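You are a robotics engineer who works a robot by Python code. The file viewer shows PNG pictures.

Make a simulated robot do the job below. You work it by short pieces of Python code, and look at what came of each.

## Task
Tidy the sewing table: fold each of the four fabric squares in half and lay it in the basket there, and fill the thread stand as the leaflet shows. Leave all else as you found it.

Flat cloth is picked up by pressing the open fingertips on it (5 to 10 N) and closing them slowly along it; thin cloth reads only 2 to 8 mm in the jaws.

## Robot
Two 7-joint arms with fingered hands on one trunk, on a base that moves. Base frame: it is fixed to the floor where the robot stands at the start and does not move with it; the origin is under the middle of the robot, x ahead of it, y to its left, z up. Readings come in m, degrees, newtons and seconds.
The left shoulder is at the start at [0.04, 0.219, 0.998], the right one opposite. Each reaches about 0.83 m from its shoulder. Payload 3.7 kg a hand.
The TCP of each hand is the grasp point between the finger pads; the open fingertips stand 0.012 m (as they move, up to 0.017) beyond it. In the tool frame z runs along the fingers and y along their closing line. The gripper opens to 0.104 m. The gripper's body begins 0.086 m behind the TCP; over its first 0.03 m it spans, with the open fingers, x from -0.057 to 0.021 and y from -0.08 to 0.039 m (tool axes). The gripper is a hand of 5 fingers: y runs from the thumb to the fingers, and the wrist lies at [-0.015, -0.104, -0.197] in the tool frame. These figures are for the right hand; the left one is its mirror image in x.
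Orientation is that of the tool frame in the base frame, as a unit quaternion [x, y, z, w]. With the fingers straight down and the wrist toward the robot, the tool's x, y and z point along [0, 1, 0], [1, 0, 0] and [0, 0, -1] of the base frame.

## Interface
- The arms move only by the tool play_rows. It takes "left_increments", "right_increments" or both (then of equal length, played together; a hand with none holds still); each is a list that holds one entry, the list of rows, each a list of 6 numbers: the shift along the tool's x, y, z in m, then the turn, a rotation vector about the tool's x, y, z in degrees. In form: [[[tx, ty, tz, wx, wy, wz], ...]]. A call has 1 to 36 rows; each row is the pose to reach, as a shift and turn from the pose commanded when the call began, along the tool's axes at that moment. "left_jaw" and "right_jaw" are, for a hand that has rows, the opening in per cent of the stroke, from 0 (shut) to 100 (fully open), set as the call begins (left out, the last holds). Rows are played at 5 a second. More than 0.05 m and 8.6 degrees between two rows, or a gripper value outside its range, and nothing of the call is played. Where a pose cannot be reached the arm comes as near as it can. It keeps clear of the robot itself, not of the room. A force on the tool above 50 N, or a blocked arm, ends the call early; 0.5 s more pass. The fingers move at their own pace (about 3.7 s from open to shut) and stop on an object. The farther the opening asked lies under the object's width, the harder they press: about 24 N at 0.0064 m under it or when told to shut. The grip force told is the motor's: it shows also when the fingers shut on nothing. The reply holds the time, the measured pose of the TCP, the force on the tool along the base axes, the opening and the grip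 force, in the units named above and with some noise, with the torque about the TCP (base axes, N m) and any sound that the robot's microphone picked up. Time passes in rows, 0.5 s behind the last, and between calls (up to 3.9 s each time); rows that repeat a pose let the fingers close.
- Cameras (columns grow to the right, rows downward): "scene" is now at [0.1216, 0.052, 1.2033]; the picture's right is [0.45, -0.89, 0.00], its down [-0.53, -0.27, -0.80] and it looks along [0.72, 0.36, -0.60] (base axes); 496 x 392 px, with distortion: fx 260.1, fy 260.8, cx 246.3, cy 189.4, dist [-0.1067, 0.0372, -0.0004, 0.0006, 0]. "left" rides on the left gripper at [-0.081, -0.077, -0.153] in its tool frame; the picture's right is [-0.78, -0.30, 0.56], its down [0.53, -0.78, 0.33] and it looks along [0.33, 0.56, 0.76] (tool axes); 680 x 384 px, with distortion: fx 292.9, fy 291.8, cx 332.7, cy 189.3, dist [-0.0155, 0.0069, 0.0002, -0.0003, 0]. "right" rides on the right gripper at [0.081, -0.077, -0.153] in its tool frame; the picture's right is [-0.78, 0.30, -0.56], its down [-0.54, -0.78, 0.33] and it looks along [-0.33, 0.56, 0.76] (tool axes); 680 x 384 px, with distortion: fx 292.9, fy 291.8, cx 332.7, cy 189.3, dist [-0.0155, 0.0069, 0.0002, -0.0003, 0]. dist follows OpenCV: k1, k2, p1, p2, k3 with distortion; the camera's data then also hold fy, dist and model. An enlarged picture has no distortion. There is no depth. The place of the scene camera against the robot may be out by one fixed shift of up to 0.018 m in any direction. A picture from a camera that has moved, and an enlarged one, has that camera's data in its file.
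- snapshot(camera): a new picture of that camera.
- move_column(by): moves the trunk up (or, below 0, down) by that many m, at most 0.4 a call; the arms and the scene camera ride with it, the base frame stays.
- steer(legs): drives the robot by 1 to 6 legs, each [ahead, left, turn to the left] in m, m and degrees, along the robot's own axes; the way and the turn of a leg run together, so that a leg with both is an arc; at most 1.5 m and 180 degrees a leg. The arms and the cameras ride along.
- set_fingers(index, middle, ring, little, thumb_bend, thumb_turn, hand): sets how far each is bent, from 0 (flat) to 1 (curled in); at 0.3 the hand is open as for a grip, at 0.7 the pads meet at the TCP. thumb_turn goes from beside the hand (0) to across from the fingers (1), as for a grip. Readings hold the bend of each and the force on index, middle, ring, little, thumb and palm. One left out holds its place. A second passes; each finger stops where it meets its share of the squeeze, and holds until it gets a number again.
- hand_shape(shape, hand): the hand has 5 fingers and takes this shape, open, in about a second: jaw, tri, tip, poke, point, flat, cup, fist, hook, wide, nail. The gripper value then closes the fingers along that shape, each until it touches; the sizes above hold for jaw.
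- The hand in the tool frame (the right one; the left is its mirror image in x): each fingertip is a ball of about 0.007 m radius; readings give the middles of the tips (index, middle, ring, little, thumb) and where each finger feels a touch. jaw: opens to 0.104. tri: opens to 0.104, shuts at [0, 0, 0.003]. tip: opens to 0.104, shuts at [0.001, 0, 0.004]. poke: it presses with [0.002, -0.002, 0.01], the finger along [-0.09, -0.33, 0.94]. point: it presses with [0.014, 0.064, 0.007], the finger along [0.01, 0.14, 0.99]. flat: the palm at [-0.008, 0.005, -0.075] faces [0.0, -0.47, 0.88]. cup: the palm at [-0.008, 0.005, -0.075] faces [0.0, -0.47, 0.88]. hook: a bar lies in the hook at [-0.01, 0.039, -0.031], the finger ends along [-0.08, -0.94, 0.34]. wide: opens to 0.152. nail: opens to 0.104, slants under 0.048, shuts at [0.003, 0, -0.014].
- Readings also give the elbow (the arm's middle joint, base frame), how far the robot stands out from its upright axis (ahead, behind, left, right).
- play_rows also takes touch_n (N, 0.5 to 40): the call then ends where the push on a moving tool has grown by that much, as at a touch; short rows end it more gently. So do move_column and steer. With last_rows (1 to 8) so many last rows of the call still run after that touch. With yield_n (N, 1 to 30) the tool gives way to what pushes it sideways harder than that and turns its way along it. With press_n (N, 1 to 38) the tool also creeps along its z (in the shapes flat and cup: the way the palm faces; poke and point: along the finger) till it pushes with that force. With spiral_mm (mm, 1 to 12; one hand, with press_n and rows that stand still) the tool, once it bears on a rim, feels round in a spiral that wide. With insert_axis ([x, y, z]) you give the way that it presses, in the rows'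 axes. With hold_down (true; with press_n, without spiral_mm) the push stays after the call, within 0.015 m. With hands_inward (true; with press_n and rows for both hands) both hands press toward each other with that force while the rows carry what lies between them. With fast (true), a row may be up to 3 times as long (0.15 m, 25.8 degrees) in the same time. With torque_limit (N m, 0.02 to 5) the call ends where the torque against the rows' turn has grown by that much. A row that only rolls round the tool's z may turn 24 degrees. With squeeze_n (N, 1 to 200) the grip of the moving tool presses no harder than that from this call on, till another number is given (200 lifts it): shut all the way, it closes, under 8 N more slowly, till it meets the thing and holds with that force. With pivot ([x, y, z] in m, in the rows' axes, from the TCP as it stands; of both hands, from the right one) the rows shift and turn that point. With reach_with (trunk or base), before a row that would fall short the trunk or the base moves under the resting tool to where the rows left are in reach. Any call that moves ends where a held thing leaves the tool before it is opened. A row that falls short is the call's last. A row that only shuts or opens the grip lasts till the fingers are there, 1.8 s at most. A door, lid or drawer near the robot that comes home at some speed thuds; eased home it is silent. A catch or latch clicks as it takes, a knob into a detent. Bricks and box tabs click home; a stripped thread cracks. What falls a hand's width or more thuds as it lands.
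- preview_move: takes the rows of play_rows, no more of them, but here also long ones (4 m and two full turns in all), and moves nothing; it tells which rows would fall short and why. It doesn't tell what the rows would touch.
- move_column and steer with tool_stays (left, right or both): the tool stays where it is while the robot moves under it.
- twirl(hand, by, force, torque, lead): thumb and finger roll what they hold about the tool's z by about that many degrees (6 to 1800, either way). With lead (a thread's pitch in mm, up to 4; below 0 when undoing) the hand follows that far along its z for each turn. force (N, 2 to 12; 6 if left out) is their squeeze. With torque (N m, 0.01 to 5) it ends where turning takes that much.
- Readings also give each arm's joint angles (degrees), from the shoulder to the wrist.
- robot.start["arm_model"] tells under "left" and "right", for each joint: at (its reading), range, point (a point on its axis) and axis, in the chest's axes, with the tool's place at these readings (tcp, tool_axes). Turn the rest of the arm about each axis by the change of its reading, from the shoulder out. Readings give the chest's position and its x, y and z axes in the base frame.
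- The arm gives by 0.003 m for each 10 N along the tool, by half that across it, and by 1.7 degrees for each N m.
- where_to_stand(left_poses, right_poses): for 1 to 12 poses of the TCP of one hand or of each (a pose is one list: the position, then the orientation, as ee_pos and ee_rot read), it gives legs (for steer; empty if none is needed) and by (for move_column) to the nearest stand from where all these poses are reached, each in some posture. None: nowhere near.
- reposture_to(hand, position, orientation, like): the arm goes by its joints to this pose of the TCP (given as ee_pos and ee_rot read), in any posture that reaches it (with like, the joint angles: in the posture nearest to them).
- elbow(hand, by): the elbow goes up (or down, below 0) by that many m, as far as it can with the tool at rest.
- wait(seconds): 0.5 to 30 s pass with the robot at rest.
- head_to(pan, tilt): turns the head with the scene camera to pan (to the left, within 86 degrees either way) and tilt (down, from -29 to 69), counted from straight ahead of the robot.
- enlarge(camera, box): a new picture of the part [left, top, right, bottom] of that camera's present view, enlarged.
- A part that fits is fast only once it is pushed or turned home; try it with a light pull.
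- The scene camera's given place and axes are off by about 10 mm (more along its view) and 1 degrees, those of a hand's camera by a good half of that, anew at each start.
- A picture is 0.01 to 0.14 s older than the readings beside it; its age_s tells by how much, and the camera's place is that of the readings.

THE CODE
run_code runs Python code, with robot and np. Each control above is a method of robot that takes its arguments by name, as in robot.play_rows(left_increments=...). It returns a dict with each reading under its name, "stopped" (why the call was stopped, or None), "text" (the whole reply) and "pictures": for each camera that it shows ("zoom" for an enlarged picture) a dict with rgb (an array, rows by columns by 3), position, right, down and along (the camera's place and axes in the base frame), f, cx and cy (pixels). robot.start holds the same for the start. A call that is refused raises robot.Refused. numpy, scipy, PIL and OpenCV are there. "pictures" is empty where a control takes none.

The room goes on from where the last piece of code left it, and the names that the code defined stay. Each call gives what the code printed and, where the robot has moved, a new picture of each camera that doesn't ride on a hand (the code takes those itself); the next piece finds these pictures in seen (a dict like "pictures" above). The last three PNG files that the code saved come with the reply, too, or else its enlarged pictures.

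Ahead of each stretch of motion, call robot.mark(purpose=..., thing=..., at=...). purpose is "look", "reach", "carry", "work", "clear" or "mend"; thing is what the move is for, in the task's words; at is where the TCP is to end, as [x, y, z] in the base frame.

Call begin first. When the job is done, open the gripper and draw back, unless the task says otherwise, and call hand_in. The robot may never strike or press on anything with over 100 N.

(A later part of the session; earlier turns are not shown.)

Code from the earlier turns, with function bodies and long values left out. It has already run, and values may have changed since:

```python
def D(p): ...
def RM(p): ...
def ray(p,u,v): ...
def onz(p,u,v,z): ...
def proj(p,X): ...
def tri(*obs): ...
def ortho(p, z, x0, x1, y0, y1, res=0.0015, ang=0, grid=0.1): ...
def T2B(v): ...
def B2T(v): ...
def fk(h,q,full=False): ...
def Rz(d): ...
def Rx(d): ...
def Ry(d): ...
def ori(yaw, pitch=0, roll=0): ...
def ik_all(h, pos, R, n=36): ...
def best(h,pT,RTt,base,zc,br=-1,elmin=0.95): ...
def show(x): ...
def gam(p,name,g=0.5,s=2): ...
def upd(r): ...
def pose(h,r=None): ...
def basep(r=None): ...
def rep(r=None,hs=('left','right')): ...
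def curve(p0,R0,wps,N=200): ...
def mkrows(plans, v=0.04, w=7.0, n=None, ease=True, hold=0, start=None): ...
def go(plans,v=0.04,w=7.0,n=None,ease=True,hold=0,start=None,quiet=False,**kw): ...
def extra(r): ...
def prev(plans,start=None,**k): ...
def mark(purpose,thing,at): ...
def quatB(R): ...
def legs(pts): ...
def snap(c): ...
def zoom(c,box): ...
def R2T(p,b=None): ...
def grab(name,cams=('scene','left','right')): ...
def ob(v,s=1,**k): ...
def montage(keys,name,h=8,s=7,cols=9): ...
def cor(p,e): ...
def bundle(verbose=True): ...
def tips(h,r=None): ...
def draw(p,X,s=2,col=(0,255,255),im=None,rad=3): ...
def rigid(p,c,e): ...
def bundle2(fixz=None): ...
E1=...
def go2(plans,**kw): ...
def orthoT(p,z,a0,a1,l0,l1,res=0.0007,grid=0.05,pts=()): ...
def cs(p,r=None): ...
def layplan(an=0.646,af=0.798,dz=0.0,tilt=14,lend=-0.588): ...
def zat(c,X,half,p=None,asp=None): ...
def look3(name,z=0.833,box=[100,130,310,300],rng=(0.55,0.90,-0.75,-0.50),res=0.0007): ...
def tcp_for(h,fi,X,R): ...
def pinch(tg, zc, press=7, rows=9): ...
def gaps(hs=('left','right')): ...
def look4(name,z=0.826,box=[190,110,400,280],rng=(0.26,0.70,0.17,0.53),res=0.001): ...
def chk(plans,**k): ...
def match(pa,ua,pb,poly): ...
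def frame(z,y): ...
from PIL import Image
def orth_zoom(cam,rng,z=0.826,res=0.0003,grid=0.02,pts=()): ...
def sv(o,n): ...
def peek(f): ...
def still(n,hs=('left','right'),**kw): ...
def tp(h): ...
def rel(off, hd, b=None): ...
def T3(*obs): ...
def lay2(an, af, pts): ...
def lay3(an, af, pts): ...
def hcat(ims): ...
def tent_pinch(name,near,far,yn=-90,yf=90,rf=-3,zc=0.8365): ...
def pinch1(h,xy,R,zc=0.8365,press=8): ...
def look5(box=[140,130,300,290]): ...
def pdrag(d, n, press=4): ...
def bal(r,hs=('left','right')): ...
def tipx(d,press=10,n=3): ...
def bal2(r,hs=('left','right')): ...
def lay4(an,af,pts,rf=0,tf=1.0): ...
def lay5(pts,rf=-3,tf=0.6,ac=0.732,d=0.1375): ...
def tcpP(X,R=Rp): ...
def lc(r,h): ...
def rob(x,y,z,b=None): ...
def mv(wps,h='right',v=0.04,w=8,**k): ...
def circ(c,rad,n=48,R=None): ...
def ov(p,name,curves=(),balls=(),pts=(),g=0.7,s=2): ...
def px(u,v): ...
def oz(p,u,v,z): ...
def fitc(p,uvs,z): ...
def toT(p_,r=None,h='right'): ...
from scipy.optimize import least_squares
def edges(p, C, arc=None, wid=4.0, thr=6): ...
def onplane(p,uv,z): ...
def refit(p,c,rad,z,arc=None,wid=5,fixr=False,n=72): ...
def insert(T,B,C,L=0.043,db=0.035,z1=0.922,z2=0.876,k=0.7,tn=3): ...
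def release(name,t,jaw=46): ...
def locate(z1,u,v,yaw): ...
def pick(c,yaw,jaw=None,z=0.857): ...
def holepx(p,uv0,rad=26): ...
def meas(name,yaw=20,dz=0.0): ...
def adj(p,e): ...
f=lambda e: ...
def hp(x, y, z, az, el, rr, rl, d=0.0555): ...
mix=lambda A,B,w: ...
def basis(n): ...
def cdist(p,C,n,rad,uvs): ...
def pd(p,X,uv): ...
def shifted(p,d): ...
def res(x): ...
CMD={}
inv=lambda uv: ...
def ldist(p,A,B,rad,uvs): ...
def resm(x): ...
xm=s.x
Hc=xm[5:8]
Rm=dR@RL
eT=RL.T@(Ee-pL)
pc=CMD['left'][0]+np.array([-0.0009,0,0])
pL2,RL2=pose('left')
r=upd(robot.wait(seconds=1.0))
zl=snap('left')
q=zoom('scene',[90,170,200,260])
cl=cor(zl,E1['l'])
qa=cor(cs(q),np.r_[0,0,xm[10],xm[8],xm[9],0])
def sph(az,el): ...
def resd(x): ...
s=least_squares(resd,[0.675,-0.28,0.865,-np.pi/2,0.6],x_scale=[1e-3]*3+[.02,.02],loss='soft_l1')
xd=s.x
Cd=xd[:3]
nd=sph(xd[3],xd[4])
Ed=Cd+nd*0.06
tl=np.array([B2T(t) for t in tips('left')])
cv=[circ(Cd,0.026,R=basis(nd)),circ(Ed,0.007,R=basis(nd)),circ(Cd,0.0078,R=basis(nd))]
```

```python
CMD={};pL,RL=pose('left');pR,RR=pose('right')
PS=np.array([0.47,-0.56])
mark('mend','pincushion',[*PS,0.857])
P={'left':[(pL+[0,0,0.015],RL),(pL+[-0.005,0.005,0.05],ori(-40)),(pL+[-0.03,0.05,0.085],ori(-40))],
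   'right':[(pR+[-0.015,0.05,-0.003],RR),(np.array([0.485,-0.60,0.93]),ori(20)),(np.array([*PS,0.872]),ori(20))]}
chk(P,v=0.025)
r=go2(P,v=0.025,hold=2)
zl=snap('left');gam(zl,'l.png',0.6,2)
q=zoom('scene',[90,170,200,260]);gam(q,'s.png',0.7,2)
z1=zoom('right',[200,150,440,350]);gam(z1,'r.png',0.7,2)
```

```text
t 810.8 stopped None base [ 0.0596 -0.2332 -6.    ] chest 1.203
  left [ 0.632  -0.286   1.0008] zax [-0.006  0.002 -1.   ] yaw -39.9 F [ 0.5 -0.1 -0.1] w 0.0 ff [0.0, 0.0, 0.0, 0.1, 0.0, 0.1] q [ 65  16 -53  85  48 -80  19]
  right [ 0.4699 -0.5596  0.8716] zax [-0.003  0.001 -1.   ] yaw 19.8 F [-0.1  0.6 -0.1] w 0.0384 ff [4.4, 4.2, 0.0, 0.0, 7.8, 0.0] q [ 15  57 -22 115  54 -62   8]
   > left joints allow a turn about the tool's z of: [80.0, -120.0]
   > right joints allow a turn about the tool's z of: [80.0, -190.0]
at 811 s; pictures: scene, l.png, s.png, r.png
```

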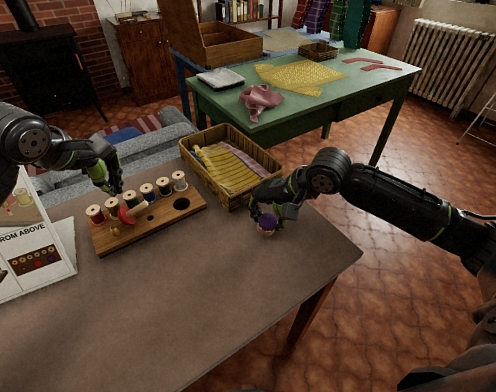

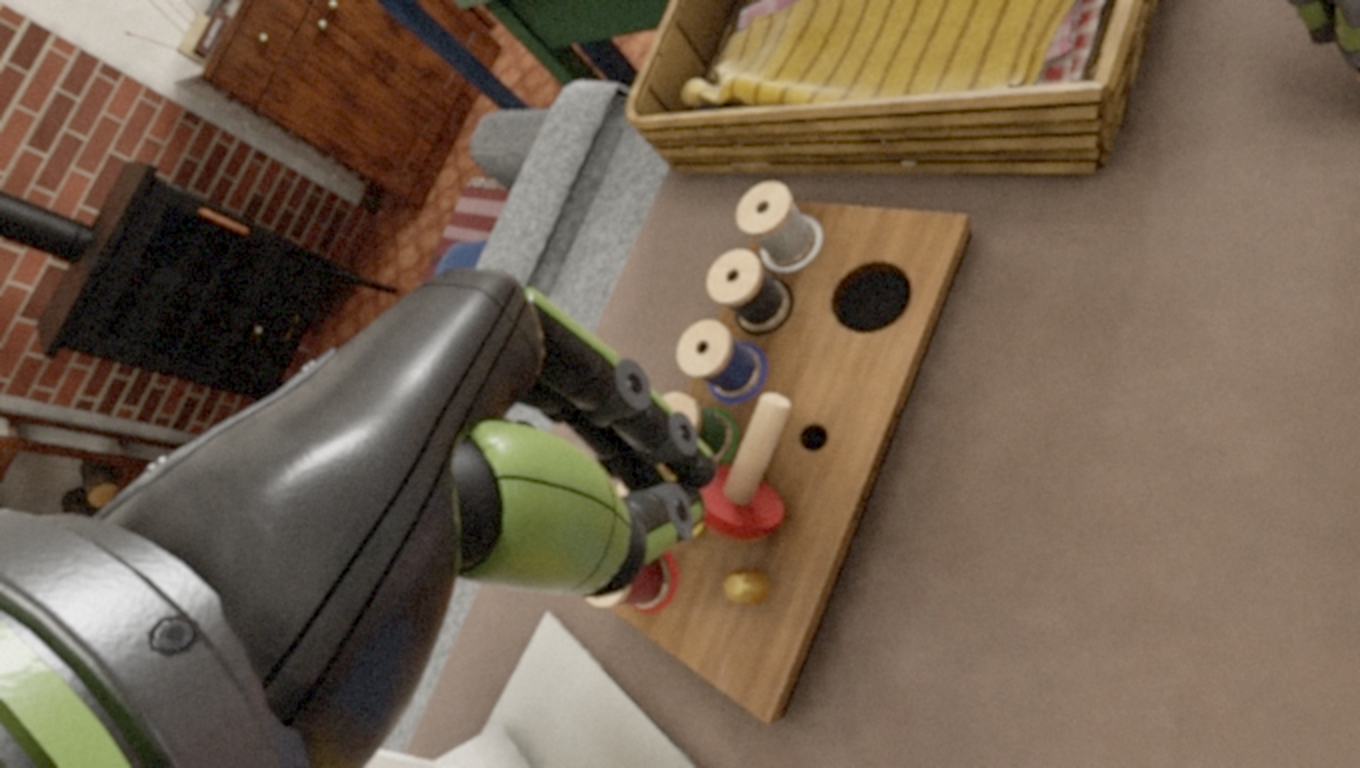

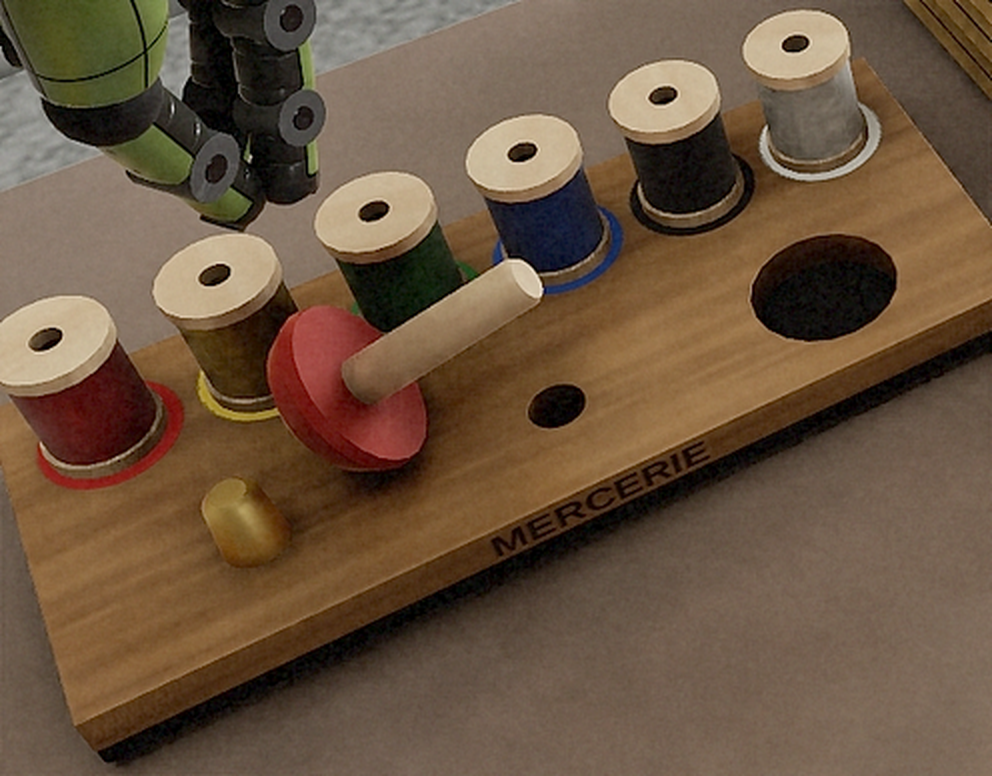

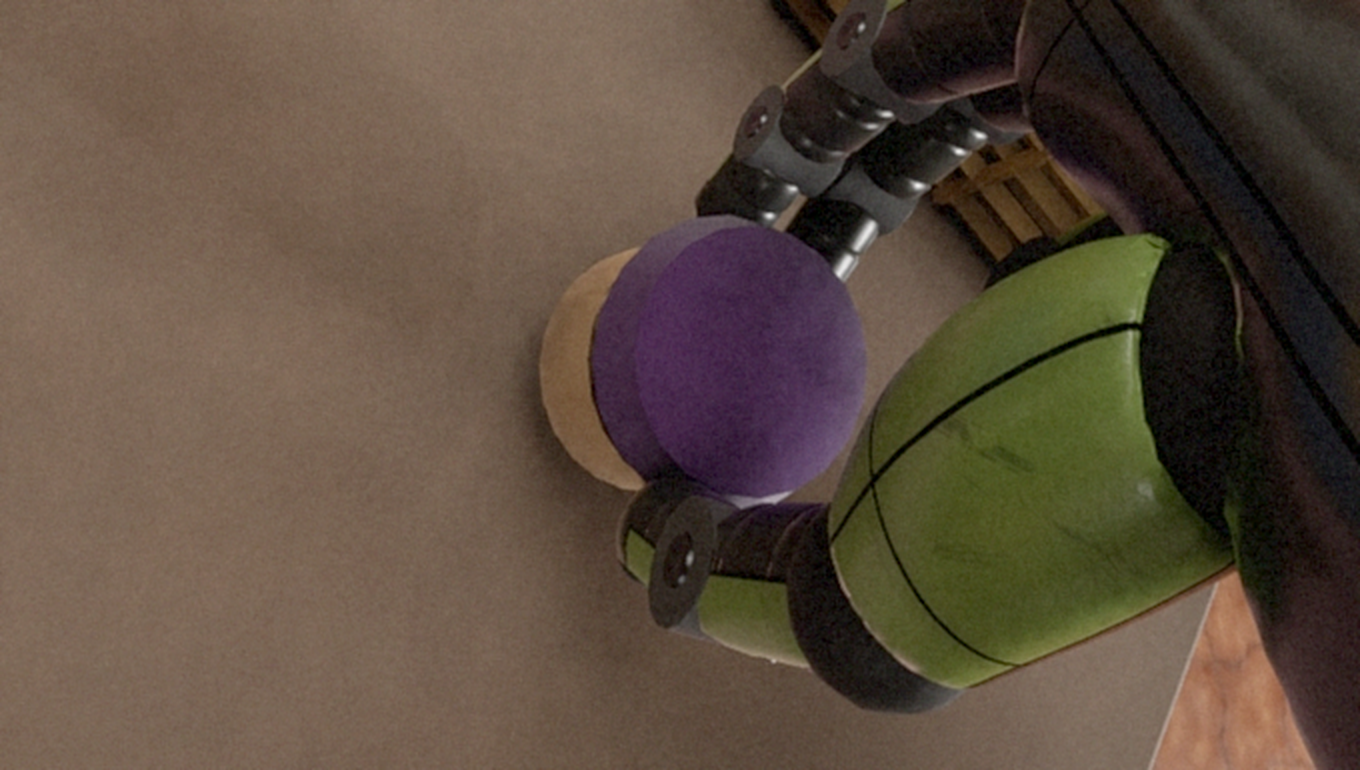

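```python
r=mv([((*PS,0.8535),ori(20))],v=0.002,ease=False,touch_n=2.5)
r=still(3,('right',),right_jaw=60);CMD['right']=None;rep(r,('right',))
zl=zoom('left',[320,170,450,290]);cl=cor(zl,E1['l']);qa=cor(cs(q),np.r_[0,0,xm[10],xm[8],xm[9],0]);gam(zl,'l.png',0.6,2)
```

```text
t 813.3 stopped stopped in row 10 (right hand): the force on the tool changed by as much as was asked; the commanded pose now lies on the row's line, as far along as the tool got base [ 0.0596 -0.2332 -6.    ] chest 1.203
  right [ 0.4701 -0.5603  0.8585] zax [-0.004 -0.002 -1.   ] yaw 19.8 F [0.4 0.7 0.5] w 0.038 ff [5.1, 4.2, 0.0, 0.0, 7.7, 0.0] q [ 14  56 -23 113  53 -61   7]
   > right joints allow a turn about the tool's z of: [120.0, -190.0]
   > stopped in row 10 (right hand): the force on the tool changed by as much as was asked; the commanded pose now lies on the row's line, as far along as the tool got
t 815.0 stopped None base [ 0.0596 -0.2332 -6.    ] chest 1.203
  right [ 0.47   -0.5604  0.8582] zax [-0.004 -0.002 -1.   ] yaw 19.8 F [0.  0.8 0. ] w 0.0644 ff [0.1, 0.0, 0.0, 0.0, 0.1, 0.0] q [ 14  56 -23 113  53 -61   7]
at 815 s; pictures: scene, l.png
```

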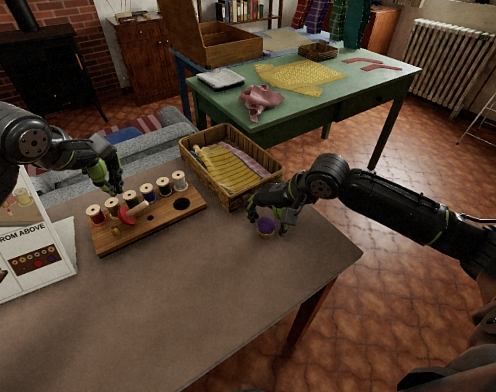

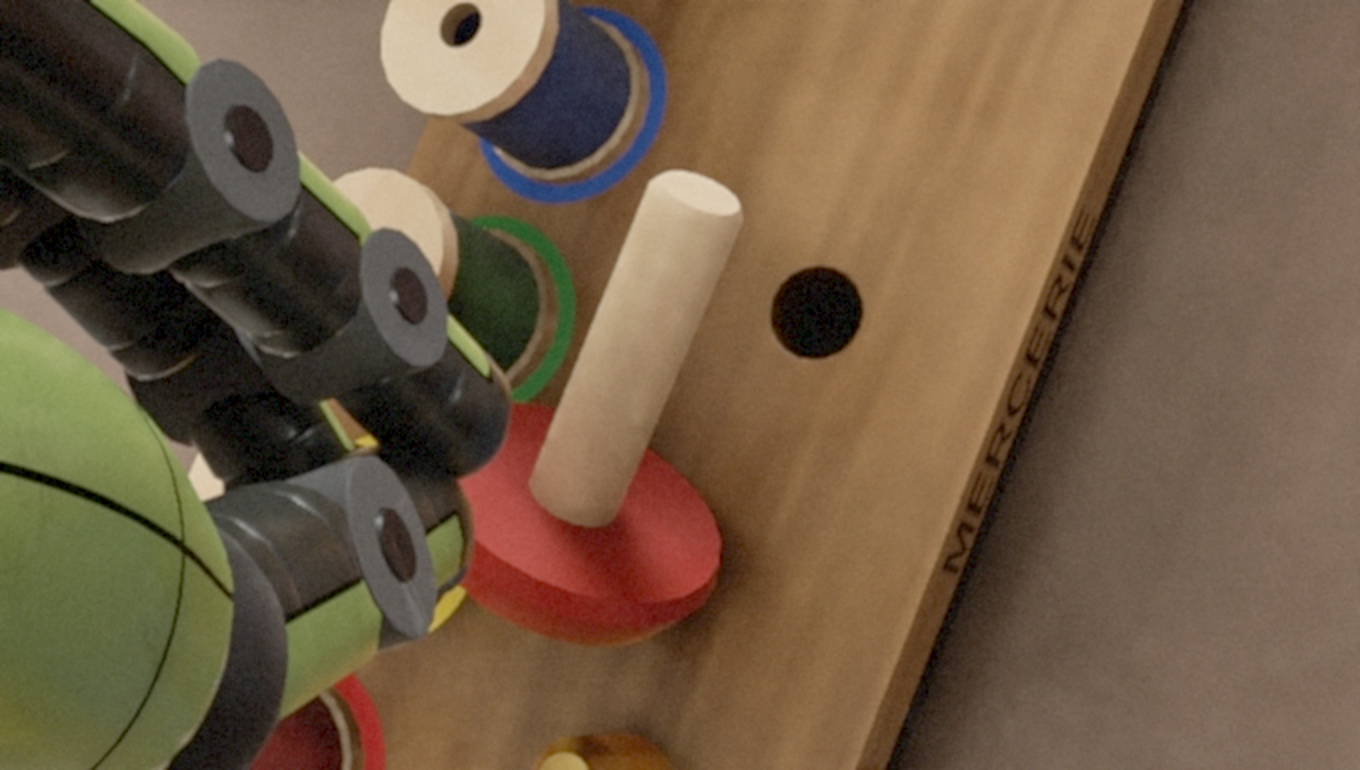

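```python
def resd(x):
    C=x[:3];n=sph(x[3],x[4]);E_=C+n*0.06;qb=cor(qa,np.r_[0,0,0,x[5],x[6],0])
    return np.concatenate([cdist(cl,C,n,0.026,[(465,535),(520,575),(580,596),(650,603),(700,590),(720,550),(700,500),(660,458),(530,403)]),pd(cl,E_,(698,193)),ldist(cl,C,E_,0.0078,[(532,478),(643,195),(618,515),(740,225)]),
      cdist(qb,C,n,0.026,[(332,307),(300,325),(296,370),(325,425),(375,458),(412,458),(427,425),(413,380),(370,328)]),pd(qb,E_,(525,280)),ldist(qb,C,E_,0.0078,[(350,358),(495,265),(400,390),(533,304)]),
      pd(qb,Hc,(557,405)),[(C[2]-0.8725)/0.001]])
s=least_squares(resd,[*xd,0,0],x_scale=[1e-3]*3+[.02,.02,.003,.003],loss='soft_l1');xd2=s.x;print(xd2[:3],np.degrees(xd2[3:5]),xd2[5:],s.fun.round(1))
Cd=xd2[:3];nd=sph(xd2[3],xd2[4]);Ed=Cd+nd*0.06;print('end',Ed,'hole now',oz(cl,817,312,0.8472))
b=basep()
for el in (np.degrees(xd2[4]),40,48):
    z_=-sph(xd2[3],np.radians(el));y_=np.array([-np.sin(xd2[3]),np.cos(xd2[3]),0]);Rg=frame(z_,y_)
    print(el,y_.round(2),Rg[:,0].round(2),show(best('right',Ed,Rg,b,1.203,elmin=0.9)))
    for x_ in sorted([x for x in ik_all('right',Rz(b[2]).T@(Ed-np.array([b[0],b[1],1.203])),Rz(b[2]).T@Rg) if x[1][5]<0],key=lambda t:t[2][2])[::3]: print('     ',show(x_),(x_[2]+[0,0,1.203]).round(2))
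```

```text
[ 0.6784 -0.2883  0.8725] [-106.3251   27.082 ] [-0.      0.0011] [ 0.3  0.7 -0.7 -1.3  0.2 -0.3 -0.8 -0.   0.7  0.   0.1 -1.  -0.3  0.5 -0.2  1.2 -1.8  0.3  2.   0.7  0.7  0.2 -0.5 -0.2 -0.8  0.1  0.6  0.5 -0.3 -0.7 -0.8
  0.3 -0. ]
end [ 0.6634 -0.3396  0.8998] hole now [ 0.6617 -0.3346  0.8472]
27.081981795719003 [ 0.96 -0.28  0.  ] [0.13 0.44 0.89] 59 [ 55  36 -77  80  34 -10 104]
      21 [ 24  -2  -1  80  46 -52  23] [ 0.19 -0.21  0.92]
      33 [ 26  10 -17  80  53 -42  35] [ 0.19 -0.27  0.93]
       3 [ 28 -20  24  80  33 -65   5] [ 0.2  -0.12  0.95]
      54 [ 41  31 -54  80  56 -20  66] [ 0.23 -0.37  1.  ]
      25 [ 62  36 -89  80  -2  -8 147] [ 0.28 -0.39  1.08]
      22 [  83   31 -125   80  -56  -20 -134] [ 0.32 -0.37  1.16]
40 [ 0.96 -0.28  0.  ] [0.18 0.62 0.77] 58 [ 66  36 -89  84  34 -22 107]
      19 [ 27  -4  -2  84  29 -60  28] [ 0.2  -0.2   0.93]
      32 [ 29   9 -18  84  36 -53  42] [ 0.21 -0.26  0.94]
      43 [ 35  20 -34  84  41 -44  56] [ 0.22 -0.32  0.96]
      56 [ 51  33 -65  84  42 -30  82] [ 0.26 -0.38  1.04]
      46 [  74   35 -101   84   24  -18  125] [ 0.3  -0.39  1.12]
       3 [  98   21 -144   84  -32  -21 -146] [ 0.34 -0.32  1.23]
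48 [ 0.96 -0.28  0.  ] [0.21 0.71 0.67] 57 [ 68  34 -88  85  38 -31  99]
      17 [ 29  -6  -3  85  20 -66  29] [ 0.21 -0.18  0.94]
      30 [ 31   7 -18  85  27 -60  43] [ 0.22 -0.25  0.94]
      41 [ 37  18 -35  85  34 -53  58] [ 0.24 -0.31  0.97]
      54 [ 53  31 -65  85  39 -40  81] [ 0.27 -0.37  1.04]
      47 [  76   33 -100   85   35  -27  111] [ 0.31 -0.38  1.13]
      10 [  96   25 -133   85    9  -18  162] [ 0.33 -0.34  1.22]
at 815 s; pictures: none, as the robot has not moved
```

```python
CMD={};pL,RL=pose('left');pR,RR=pose('right');b=basep()
z_=-sph(xd2[3],np.radians(31));y_=np.array([-np.sin(xd2[3]),np.cos(xd2[3]),0]);Rg=frame(z_,y_);Rg=frame(z_,Rg[:,1]*np.cos(np.radians(12))+Rg[:,0]*np.sin(np.radians(12)));print(Rg.round(2))
HR,HL=hp(0.46,0,1.04,90,8,-15,-15);u_=HR[1][:,2]
pre=Ed+nd*0.035+np.array([0,0.002,0.003])
P={'right':[(pR+[0,0,0.035],RR),(np.array([0.53,-0.50,0.945]),mix(RR,Rg,0.45)),(pre+nd*0.045+[-0.015,0,0.005],mix(RR,Rg,0.95)),(pre,Rg)],
   'left':[(pL+[-0.01,0.01,0.008],RL),(np.array([0.575,-0.21,1.035]),mix(RL,HL[1],0.45)),(HL[0]+u_*0.085,mix(RL,HL[1],0.95)),(HL[0]+u_*0.08,HL[1])]}
chk(P,v=0.03,w=6)
mark('mend','darning mushroom',Ed-nd*0.011)
r=go2(P,v=0.03,w=6,left_jaw=72,hold=3)
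print(B2T(r['left_elbow']),B2T(r['right_elbow']))
zr=zoom('right',[200,150,440,350]);gam(zr,'r.png',0.7,2)
q=zoom('scene',[100,160,210,250]);gam(q,'s.png',0.7,2)
```

```text
[[-0.06  0.97  0.24]
 [ 0.54 -0.17  0.82]
 [ 0.84  0.18 -0.52]]
t 820.1 stopped None base [ 0.0596 -0.2332 -6.    ] chest 1.2031
  right [ 0.6532 -0.3662  0.9195] zax [ 0.238  0.823 -0.517] yaw 7.0 F [-0.1  0.5  0.7] w 0.0644 ff [0.0, 0.0, 0.0, 0.1, 0.0, 0.0] q [ 28  19 -21  82  66 -39  21]
  left [ 0.5277 -0.1747  1.0552] zax [-0.106 -0.984 -0.142] yaw -68.3 F [-0.   0.4  0. ] w 0.0756 ff [0.0, 0.0, 0.0, 0.1, 0.0, 0.0] q [  8  30  -5 113  98 -42  19]
   > left joints allow a turn about the tool's z of: [170.0, -190.0]
   > right joints allow a turn about the tool's z of: [140.0, -70.0]
[0.1956 0.1326 0.9349] [ 0.2188 -0.5658  0.944 ]
at 820 s; pictures: scene, r.png, s.png
```

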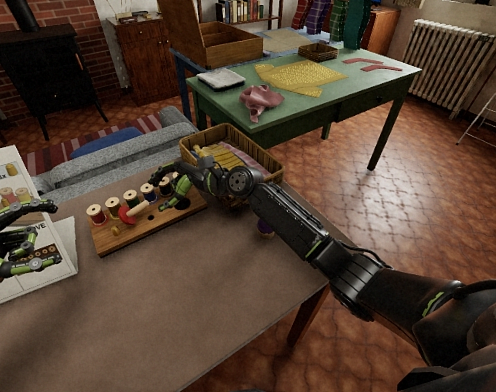

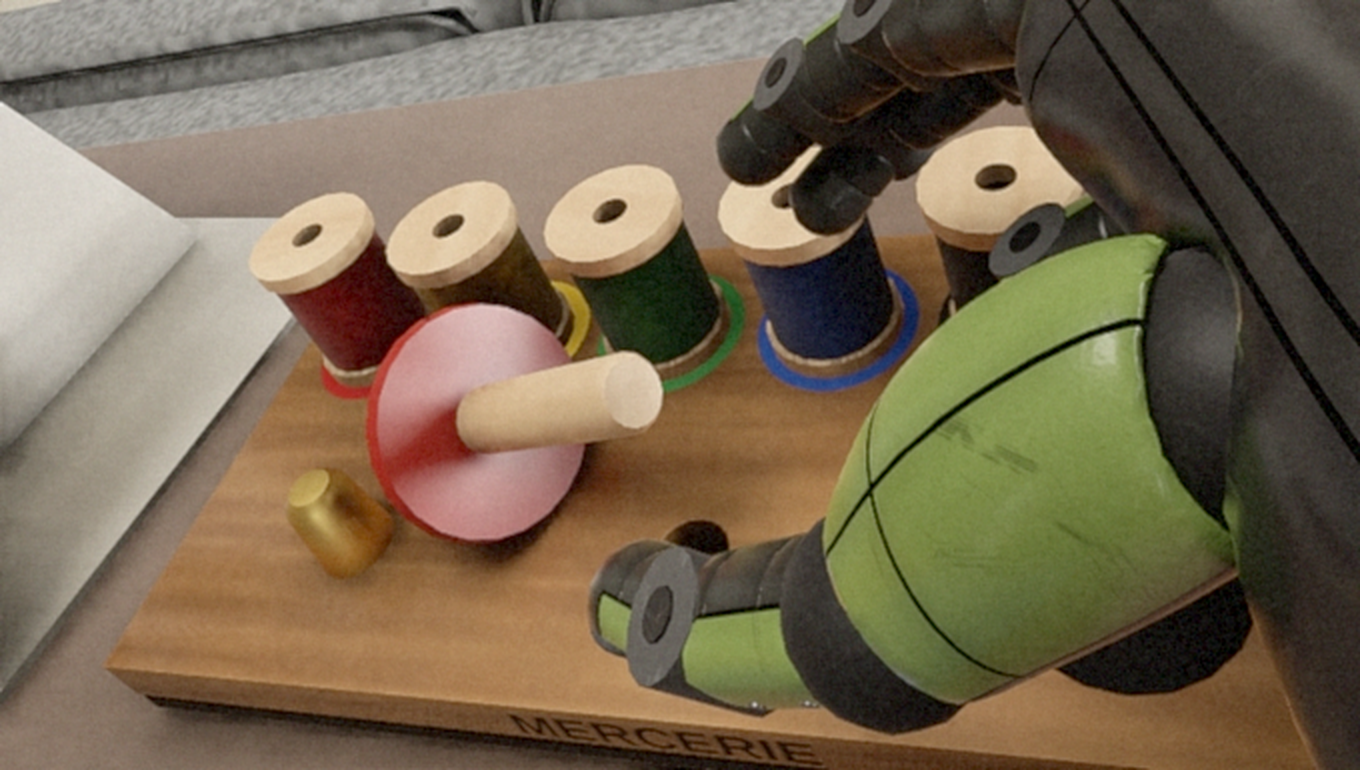

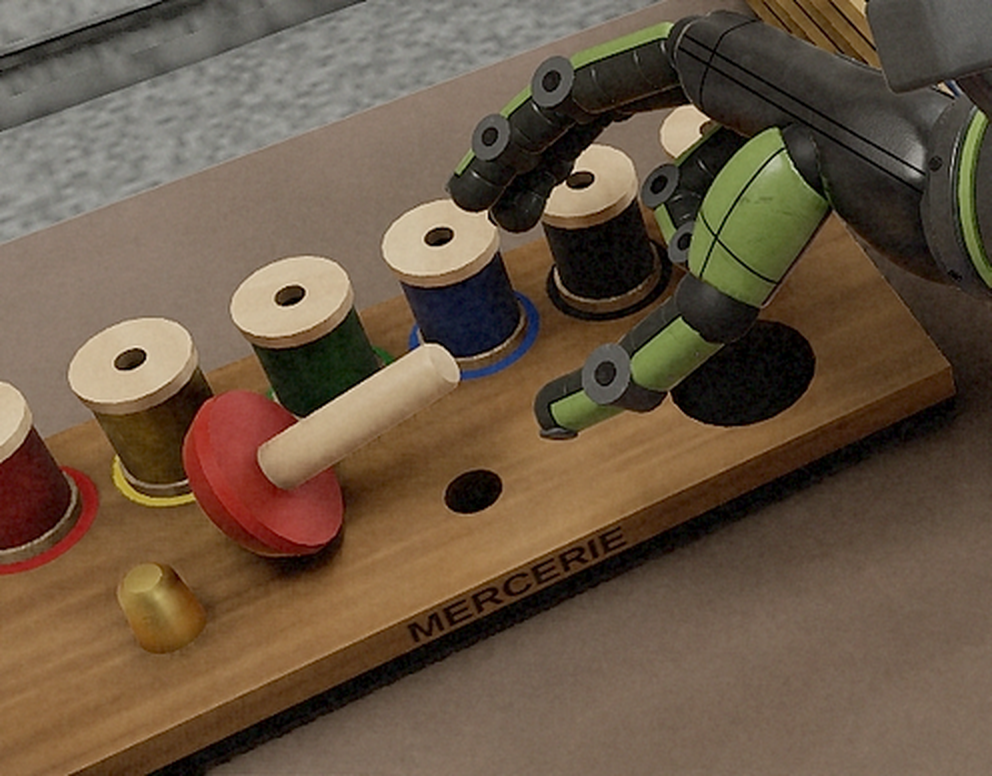

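```python
cr=cor(zr,E1['r']);qc=cs(q);tr=np.array([B2T(t) for t in tips('right')]);pR,RR=pose('right')
def resr(x):
    C=x[:3];n=sph(x[3],x[4]);E_=C+n*0.06;qb=cor(qc,np.r_[0,0,x[7],x[5],x[6],0])
    return np.concatenate([cdist(cr,C,n,0.026,[(378,420),(395,355),(440,313),(490,304),(545,330),(583,455),(550,515),(480,541),(410,505)]),pd(cr,E_,(635,392)),ldist(cr,C,E_,0.0078,[(470,392),(605,356),(480,452),(625,437)]),
      cdist(qb,C,n,0.026,[(243,391),(213,410),(207,455),(240,515),(290,546),(328,545),(343,510),(330,470),(285,413)]),pd(qb,E_,(440,366)),
      pd(qb,tr[0],(470,190)),pd(qb,tr[1],(515,208)),[(C[2]-0.8725)/0.002,x[7]/0.008]])
s=least_squares(resr,[*xd2[:5],0,0,0],x_scale=[1e-3]*3+[.02,.02,.003,.003,.003],loss='soft_l1');xr=s.x;print(xr[:3],np.degrees(xr[3:5]),xr[5:],s.fun.round(1))
Cr=xr[:3];nr=sph(xr[3],xr[4]);Er=Cr+nr*0.06;print('end',Er,'tool',RR.T@(Er-pR),RR.T@nr)
z_=-sph(xr[3],xr[4]+np.radians(2));Rg=frame(z_,RR[:,1]);pg=Er-nr*0.0165-Rg@np.array([0,0.0003,0.0035]);print(pg)
qb=cor(qc,np.r_[0,0,xr[7],xr[5],xr[6],0]);cv=[circ(Cr,0.026,R=basis(nr)),circ(Er,0.007,R=basis(nr))]
ov(cr,'r.png',curves=cv);ov(qb,'s.png',curves=cv,balls=[(T2B(t),0.007) for t in tr[[0,1,4]]])
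```

```text
[ 0.6758 -0.285   0.8743] [-106.4629   26.2568] [ 0.0064 -0.0057  0.0078] [-0.   1.3  1.5  0.7 -1.4 -0.6  0.9  0.4 -1.2 -0.7 -0.  -1.8 -0.2 -1.9  0.3  1.  -2.4  0.4  1.5 -0.2  0.4  1.  -0.   0.1  1.1  0.   0.2 -0.   0.1  0.5  0.9
  1. ]
end [ 0.6606 -0.3367  0.9008] tool [-0.     -0.0012  0.0357] [-0.0813 -0.0234 -0.9964]
[ 0.6636 -0.3254  0.8951]
at 820 s; pictures: r.png, s.png
```

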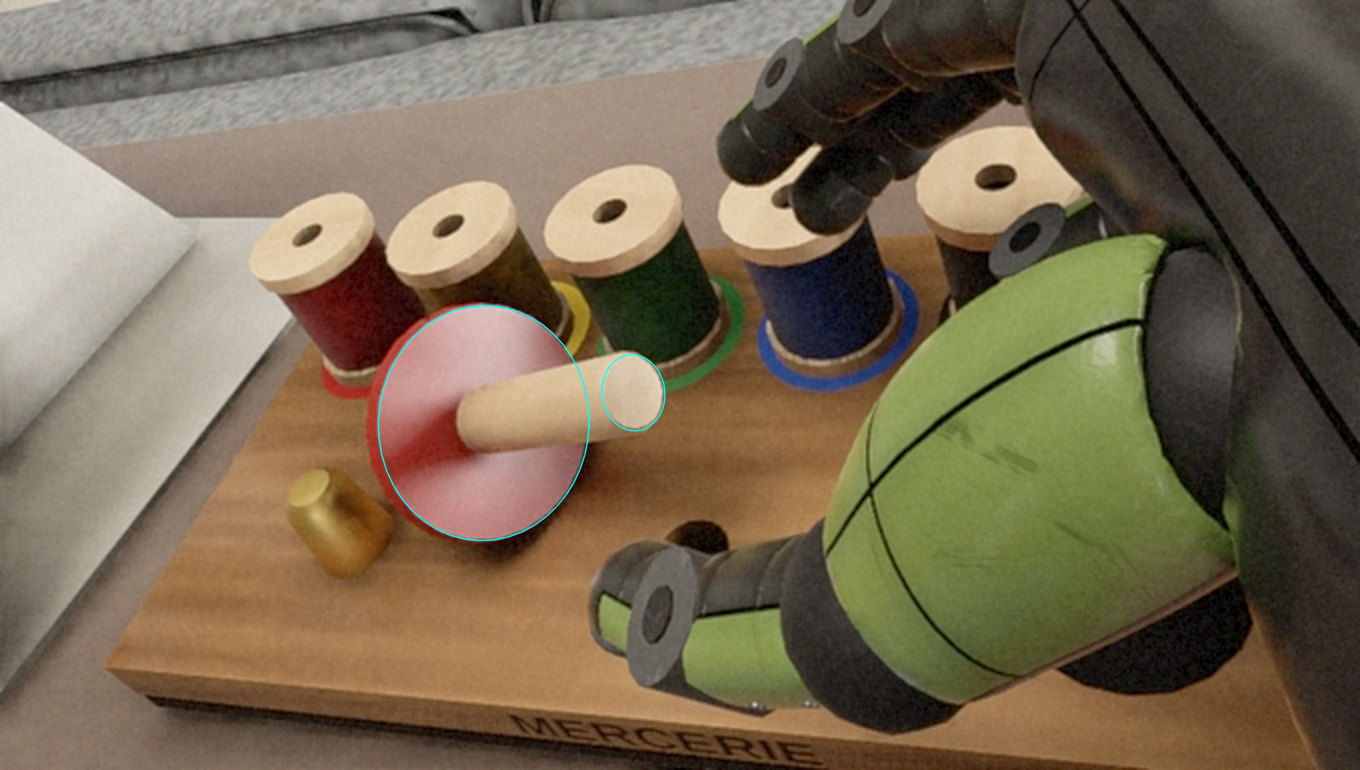

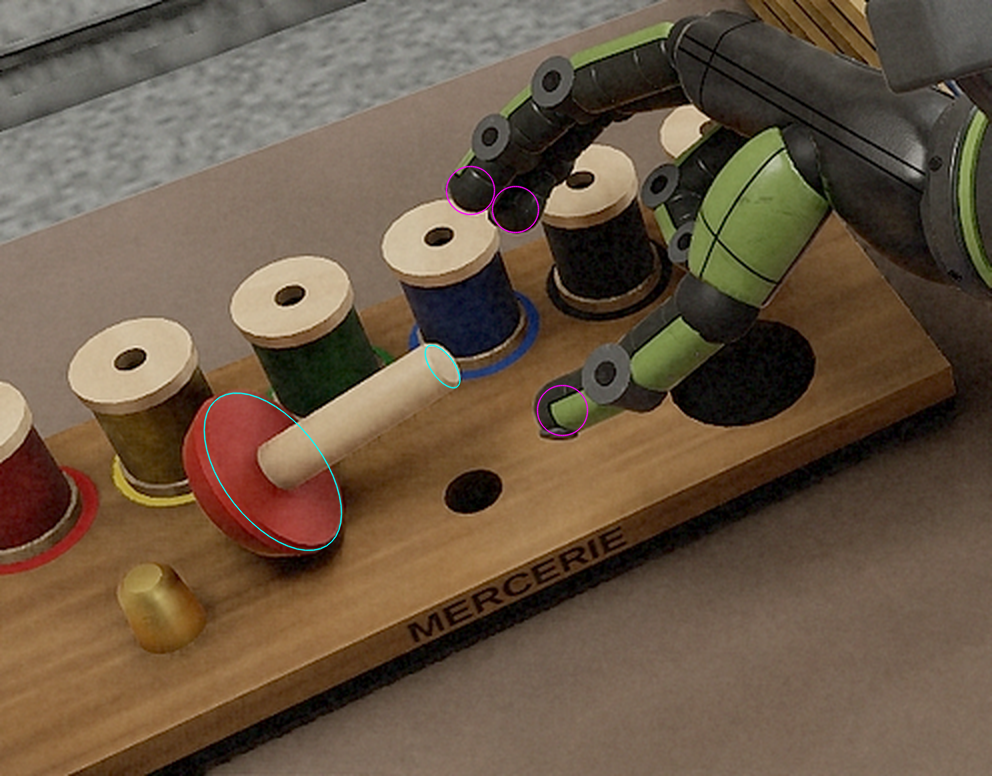

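```python
CMD['right']=None
r=mv([(pg+nr*0.025,Rg),(pg,Rg)],v=0.0045,w=2,touch_n=3,right_jaw=30,hold=1)
assert np.linalg.norm(pose('right')[0]-pg)<0.003
r=still(8,('right',),right_jaw=0,squeeze_n=14);rep(r,('right',))
print(r['right_width'],r['right_finger_force'],r.get('right_touch'),r['right_fingertips'])
zr=zoom('right',[200,150,440,350]);gam(zr,'r.png',0.7,2)
q=zoom('scene',[100,160,210,250]);gam(q,'s.png',0.7,2)
```

```text
t 823.1 stopped None base [ 0.0596 -0.2332 -6.    ] chest 1.2031
  right [ 0.6639 -0.3255  0.8948] zax [ 0.252  0.843 -0.475] yaw 8.7 F [-0.2  0.9  0.8] w 0.0332 ff [0.0, 0.1, 0.0, 0.0, 0.0, 0.1] q [ 27  13 -22  76  67 -33  15]
   > right joints allow a turn about the tool's z of: [130.0, 0.0]
t 825.9 stopped None base [ 0.0596 -0.2332 -6.    ] chest 1.2031
  right [ 0.6638 -0.3256  0.8949] zax [ 0.252  0.843 -0.475] yaw 8.7 F [-0.1  0.9  1.3] w 0.0052 ff [7.5, 4.7, 0.0, 0.0, 10.0, 0.0] q [ 27  13 -22  76  67 -33  15]
0.0052 9.9 [[0.0052, 0.0043, 0.0049], [-0.0057, 0.006, 0.0047], None, None, [0.0, -0.008, 0.003]] [[0.0086, 0.0077, 0.0054], [-0.0087, 0.0087, 0.0047], [-0.025, -0.0055, -0.0649], [-0.0369, -0.0063, -0.0711], [-0.0009, -0.0132, 0.0029]]
at 826 s; pictures: scene, r.png, s.png
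```

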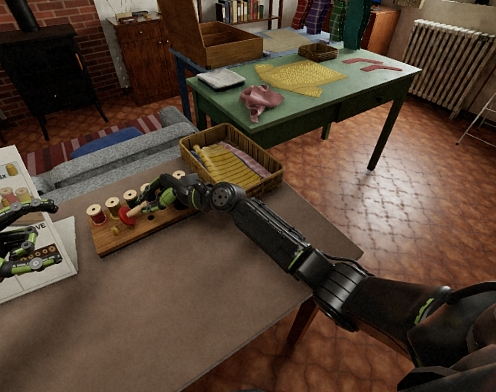

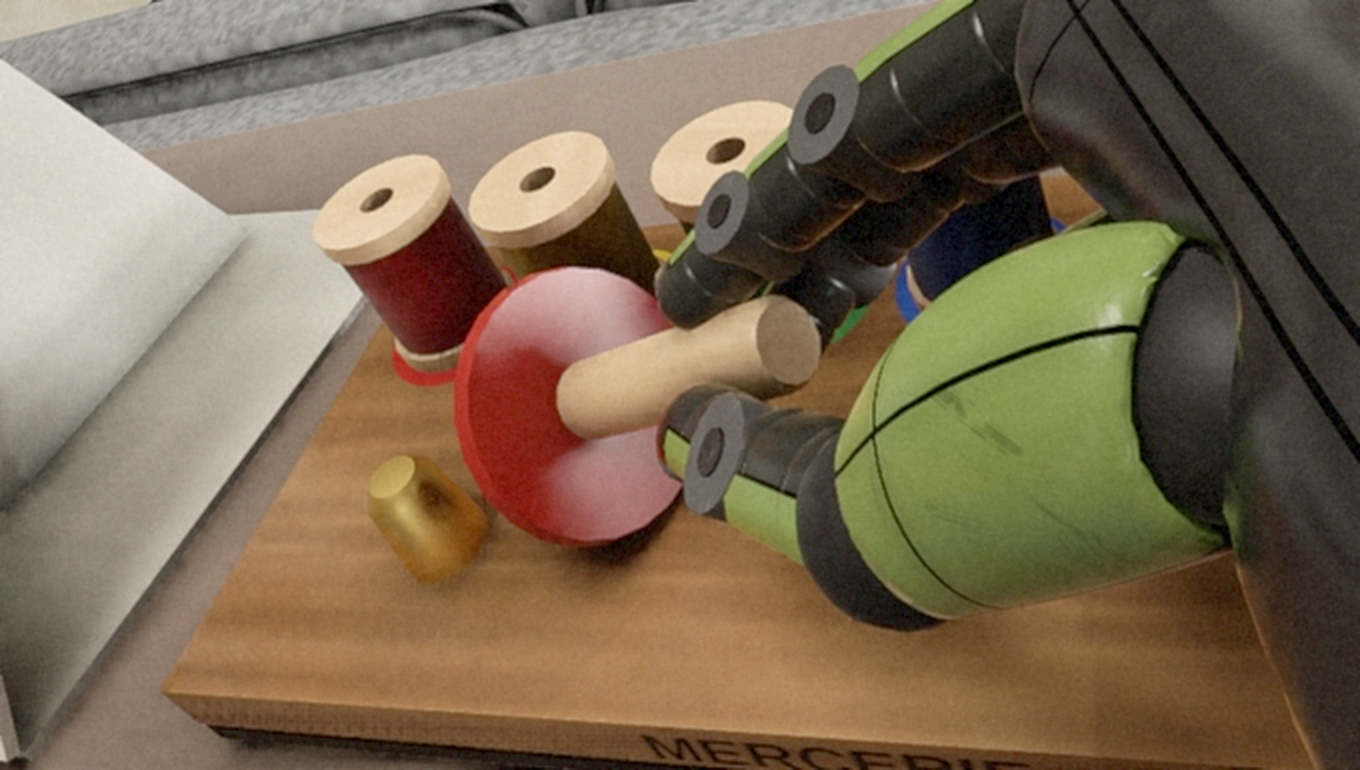

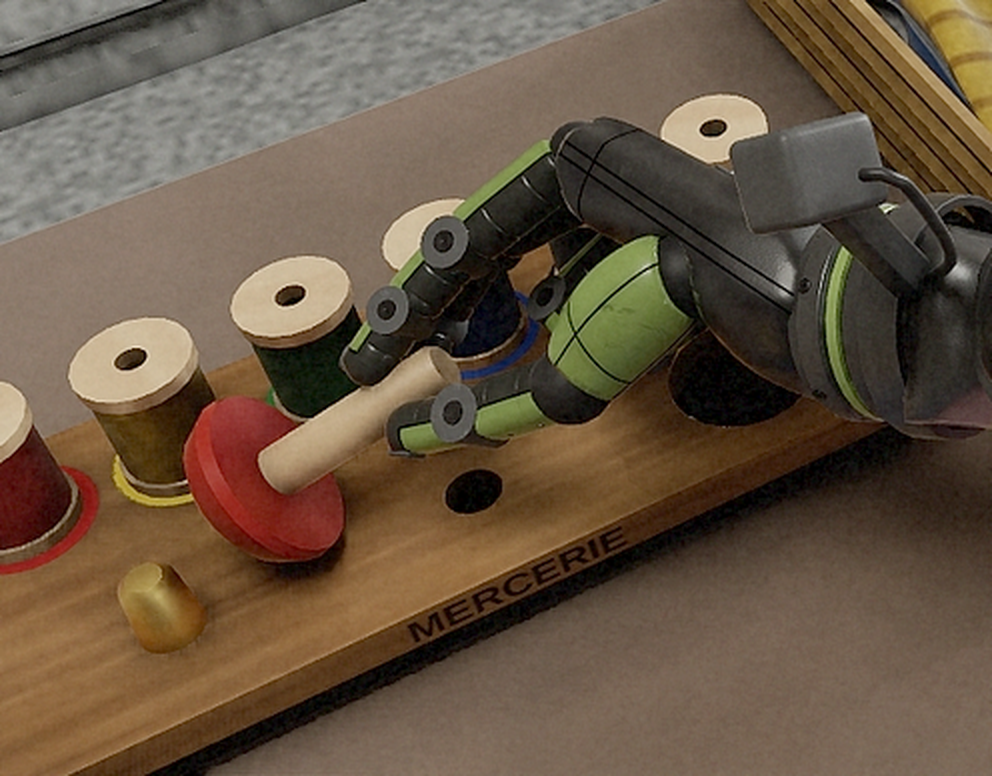

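```python
import inspect
print(pose('right'),pose('left'))
print(HR,HL,u_)
```

```text
(array([ 0.6638, -0.3256,  0.8949]), array([[-0.0774,  0.9647,  0.2517],
       [ 0.5063, -0.1795,  0.8435],
       [ 0.8589,  0.1927, -0.4745]])) (array([ 0.5281, -0.175 ,  1.0548]), array([[ 0.2706,  0.957 , -0.1045],
       [ 0.1083, -0.1381, -0.9845],
       [-0.9566,  0.2551, -0.141 ]]))
(array([ 0.5142, -0.3086,  1.0361]), array([[-0.2715,  0.9569,  0.1035],
       [-0.1066, -0.1368,  0.9848],
       [ 0.9565,  0.2563,  0.1392]])) (array([ 0.5199, -0.254 ,  1.0439]), array([[ 0.2715,  0.9569, -0.1035],
       [ 0.1066, -0.1368, -0.9848],
       [-0.9565,  0.2563, -0.1392]])) [0.1035 0.9848 0.1392]
at 826 s; pictures: none, as the robot has not moved
```

```python
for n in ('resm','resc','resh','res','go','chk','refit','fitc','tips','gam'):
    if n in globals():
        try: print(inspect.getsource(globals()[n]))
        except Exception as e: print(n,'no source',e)
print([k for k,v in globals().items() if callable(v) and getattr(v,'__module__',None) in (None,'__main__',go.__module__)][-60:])
print(xm,Hc)
pr=snap('right');pl=snap('left');ps=snap('scene')
Image.fromarray(pr['rgb']).resize((1360,768),Image.LANCZOS).save('a.png')
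Image.fromarray(pl['rgb']).resize((1360,768),Image.LANCZOS).save('b.png')
Image.fromarray(ps['rgb']).resize((992,784),Image.LANCZOS).save('c.png')
```

```text
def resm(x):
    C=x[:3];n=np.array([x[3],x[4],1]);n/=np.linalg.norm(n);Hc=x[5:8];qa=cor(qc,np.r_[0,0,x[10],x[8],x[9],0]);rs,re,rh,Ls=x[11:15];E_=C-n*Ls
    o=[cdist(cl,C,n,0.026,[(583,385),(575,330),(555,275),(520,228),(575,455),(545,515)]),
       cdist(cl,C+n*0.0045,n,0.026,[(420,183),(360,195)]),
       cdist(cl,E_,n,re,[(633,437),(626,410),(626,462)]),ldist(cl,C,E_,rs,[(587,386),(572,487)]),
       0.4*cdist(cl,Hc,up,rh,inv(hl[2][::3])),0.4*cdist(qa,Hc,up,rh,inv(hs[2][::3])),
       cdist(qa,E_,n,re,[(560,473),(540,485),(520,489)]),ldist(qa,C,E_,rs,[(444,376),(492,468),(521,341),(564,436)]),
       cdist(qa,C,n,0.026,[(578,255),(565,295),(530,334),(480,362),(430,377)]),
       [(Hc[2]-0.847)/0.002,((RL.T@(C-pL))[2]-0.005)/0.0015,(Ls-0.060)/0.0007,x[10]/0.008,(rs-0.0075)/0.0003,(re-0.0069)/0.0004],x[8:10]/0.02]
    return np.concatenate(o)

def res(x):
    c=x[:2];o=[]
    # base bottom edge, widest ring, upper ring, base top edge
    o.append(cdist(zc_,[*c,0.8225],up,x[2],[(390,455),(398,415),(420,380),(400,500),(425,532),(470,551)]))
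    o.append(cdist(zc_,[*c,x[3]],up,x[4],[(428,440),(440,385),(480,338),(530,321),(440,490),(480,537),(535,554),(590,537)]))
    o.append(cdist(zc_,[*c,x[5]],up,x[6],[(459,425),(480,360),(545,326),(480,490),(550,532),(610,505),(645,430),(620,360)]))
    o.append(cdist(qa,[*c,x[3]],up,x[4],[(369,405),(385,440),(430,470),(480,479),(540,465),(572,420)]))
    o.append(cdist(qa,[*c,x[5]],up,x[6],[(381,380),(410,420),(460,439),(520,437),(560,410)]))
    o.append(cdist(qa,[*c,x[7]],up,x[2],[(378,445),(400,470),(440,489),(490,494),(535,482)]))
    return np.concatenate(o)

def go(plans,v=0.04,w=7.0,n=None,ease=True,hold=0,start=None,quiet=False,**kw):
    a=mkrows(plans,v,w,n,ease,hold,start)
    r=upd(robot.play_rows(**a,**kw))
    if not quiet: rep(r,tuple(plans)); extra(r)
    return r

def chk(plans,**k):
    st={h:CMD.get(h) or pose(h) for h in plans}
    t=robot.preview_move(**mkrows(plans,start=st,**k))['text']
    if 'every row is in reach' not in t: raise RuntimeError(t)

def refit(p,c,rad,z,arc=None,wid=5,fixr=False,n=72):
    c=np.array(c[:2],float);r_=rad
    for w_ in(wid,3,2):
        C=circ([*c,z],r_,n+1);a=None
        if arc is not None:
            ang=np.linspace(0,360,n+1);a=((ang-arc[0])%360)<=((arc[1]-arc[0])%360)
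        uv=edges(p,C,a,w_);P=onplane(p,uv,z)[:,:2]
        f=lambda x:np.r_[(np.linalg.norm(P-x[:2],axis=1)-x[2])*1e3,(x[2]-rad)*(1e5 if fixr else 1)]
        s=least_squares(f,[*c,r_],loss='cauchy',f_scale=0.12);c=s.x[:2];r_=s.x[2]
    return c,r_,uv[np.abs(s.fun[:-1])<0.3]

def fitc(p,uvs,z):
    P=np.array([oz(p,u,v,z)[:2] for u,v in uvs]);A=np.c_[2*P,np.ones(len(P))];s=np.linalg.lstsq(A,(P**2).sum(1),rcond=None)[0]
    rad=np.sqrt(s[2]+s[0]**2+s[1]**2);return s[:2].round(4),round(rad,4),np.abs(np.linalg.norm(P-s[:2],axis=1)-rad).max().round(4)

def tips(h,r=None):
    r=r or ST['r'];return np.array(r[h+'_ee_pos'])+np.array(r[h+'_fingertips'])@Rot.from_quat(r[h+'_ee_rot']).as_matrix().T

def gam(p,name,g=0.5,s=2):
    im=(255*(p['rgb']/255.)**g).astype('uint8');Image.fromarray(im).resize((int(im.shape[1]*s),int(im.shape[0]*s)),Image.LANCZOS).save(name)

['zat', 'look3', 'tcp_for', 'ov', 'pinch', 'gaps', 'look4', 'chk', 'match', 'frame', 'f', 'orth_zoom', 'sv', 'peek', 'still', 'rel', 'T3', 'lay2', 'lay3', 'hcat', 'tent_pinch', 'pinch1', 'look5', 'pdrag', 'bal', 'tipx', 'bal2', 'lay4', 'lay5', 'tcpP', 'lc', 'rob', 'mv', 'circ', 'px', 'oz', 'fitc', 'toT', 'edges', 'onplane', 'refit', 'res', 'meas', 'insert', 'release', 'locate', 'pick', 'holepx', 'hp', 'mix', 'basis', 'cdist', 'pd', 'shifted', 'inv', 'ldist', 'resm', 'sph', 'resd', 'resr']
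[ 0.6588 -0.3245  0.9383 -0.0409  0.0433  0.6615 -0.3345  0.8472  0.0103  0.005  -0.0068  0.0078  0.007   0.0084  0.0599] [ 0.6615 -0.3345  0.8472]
at 826 s; pictures: a.png, b.png, c.png
```

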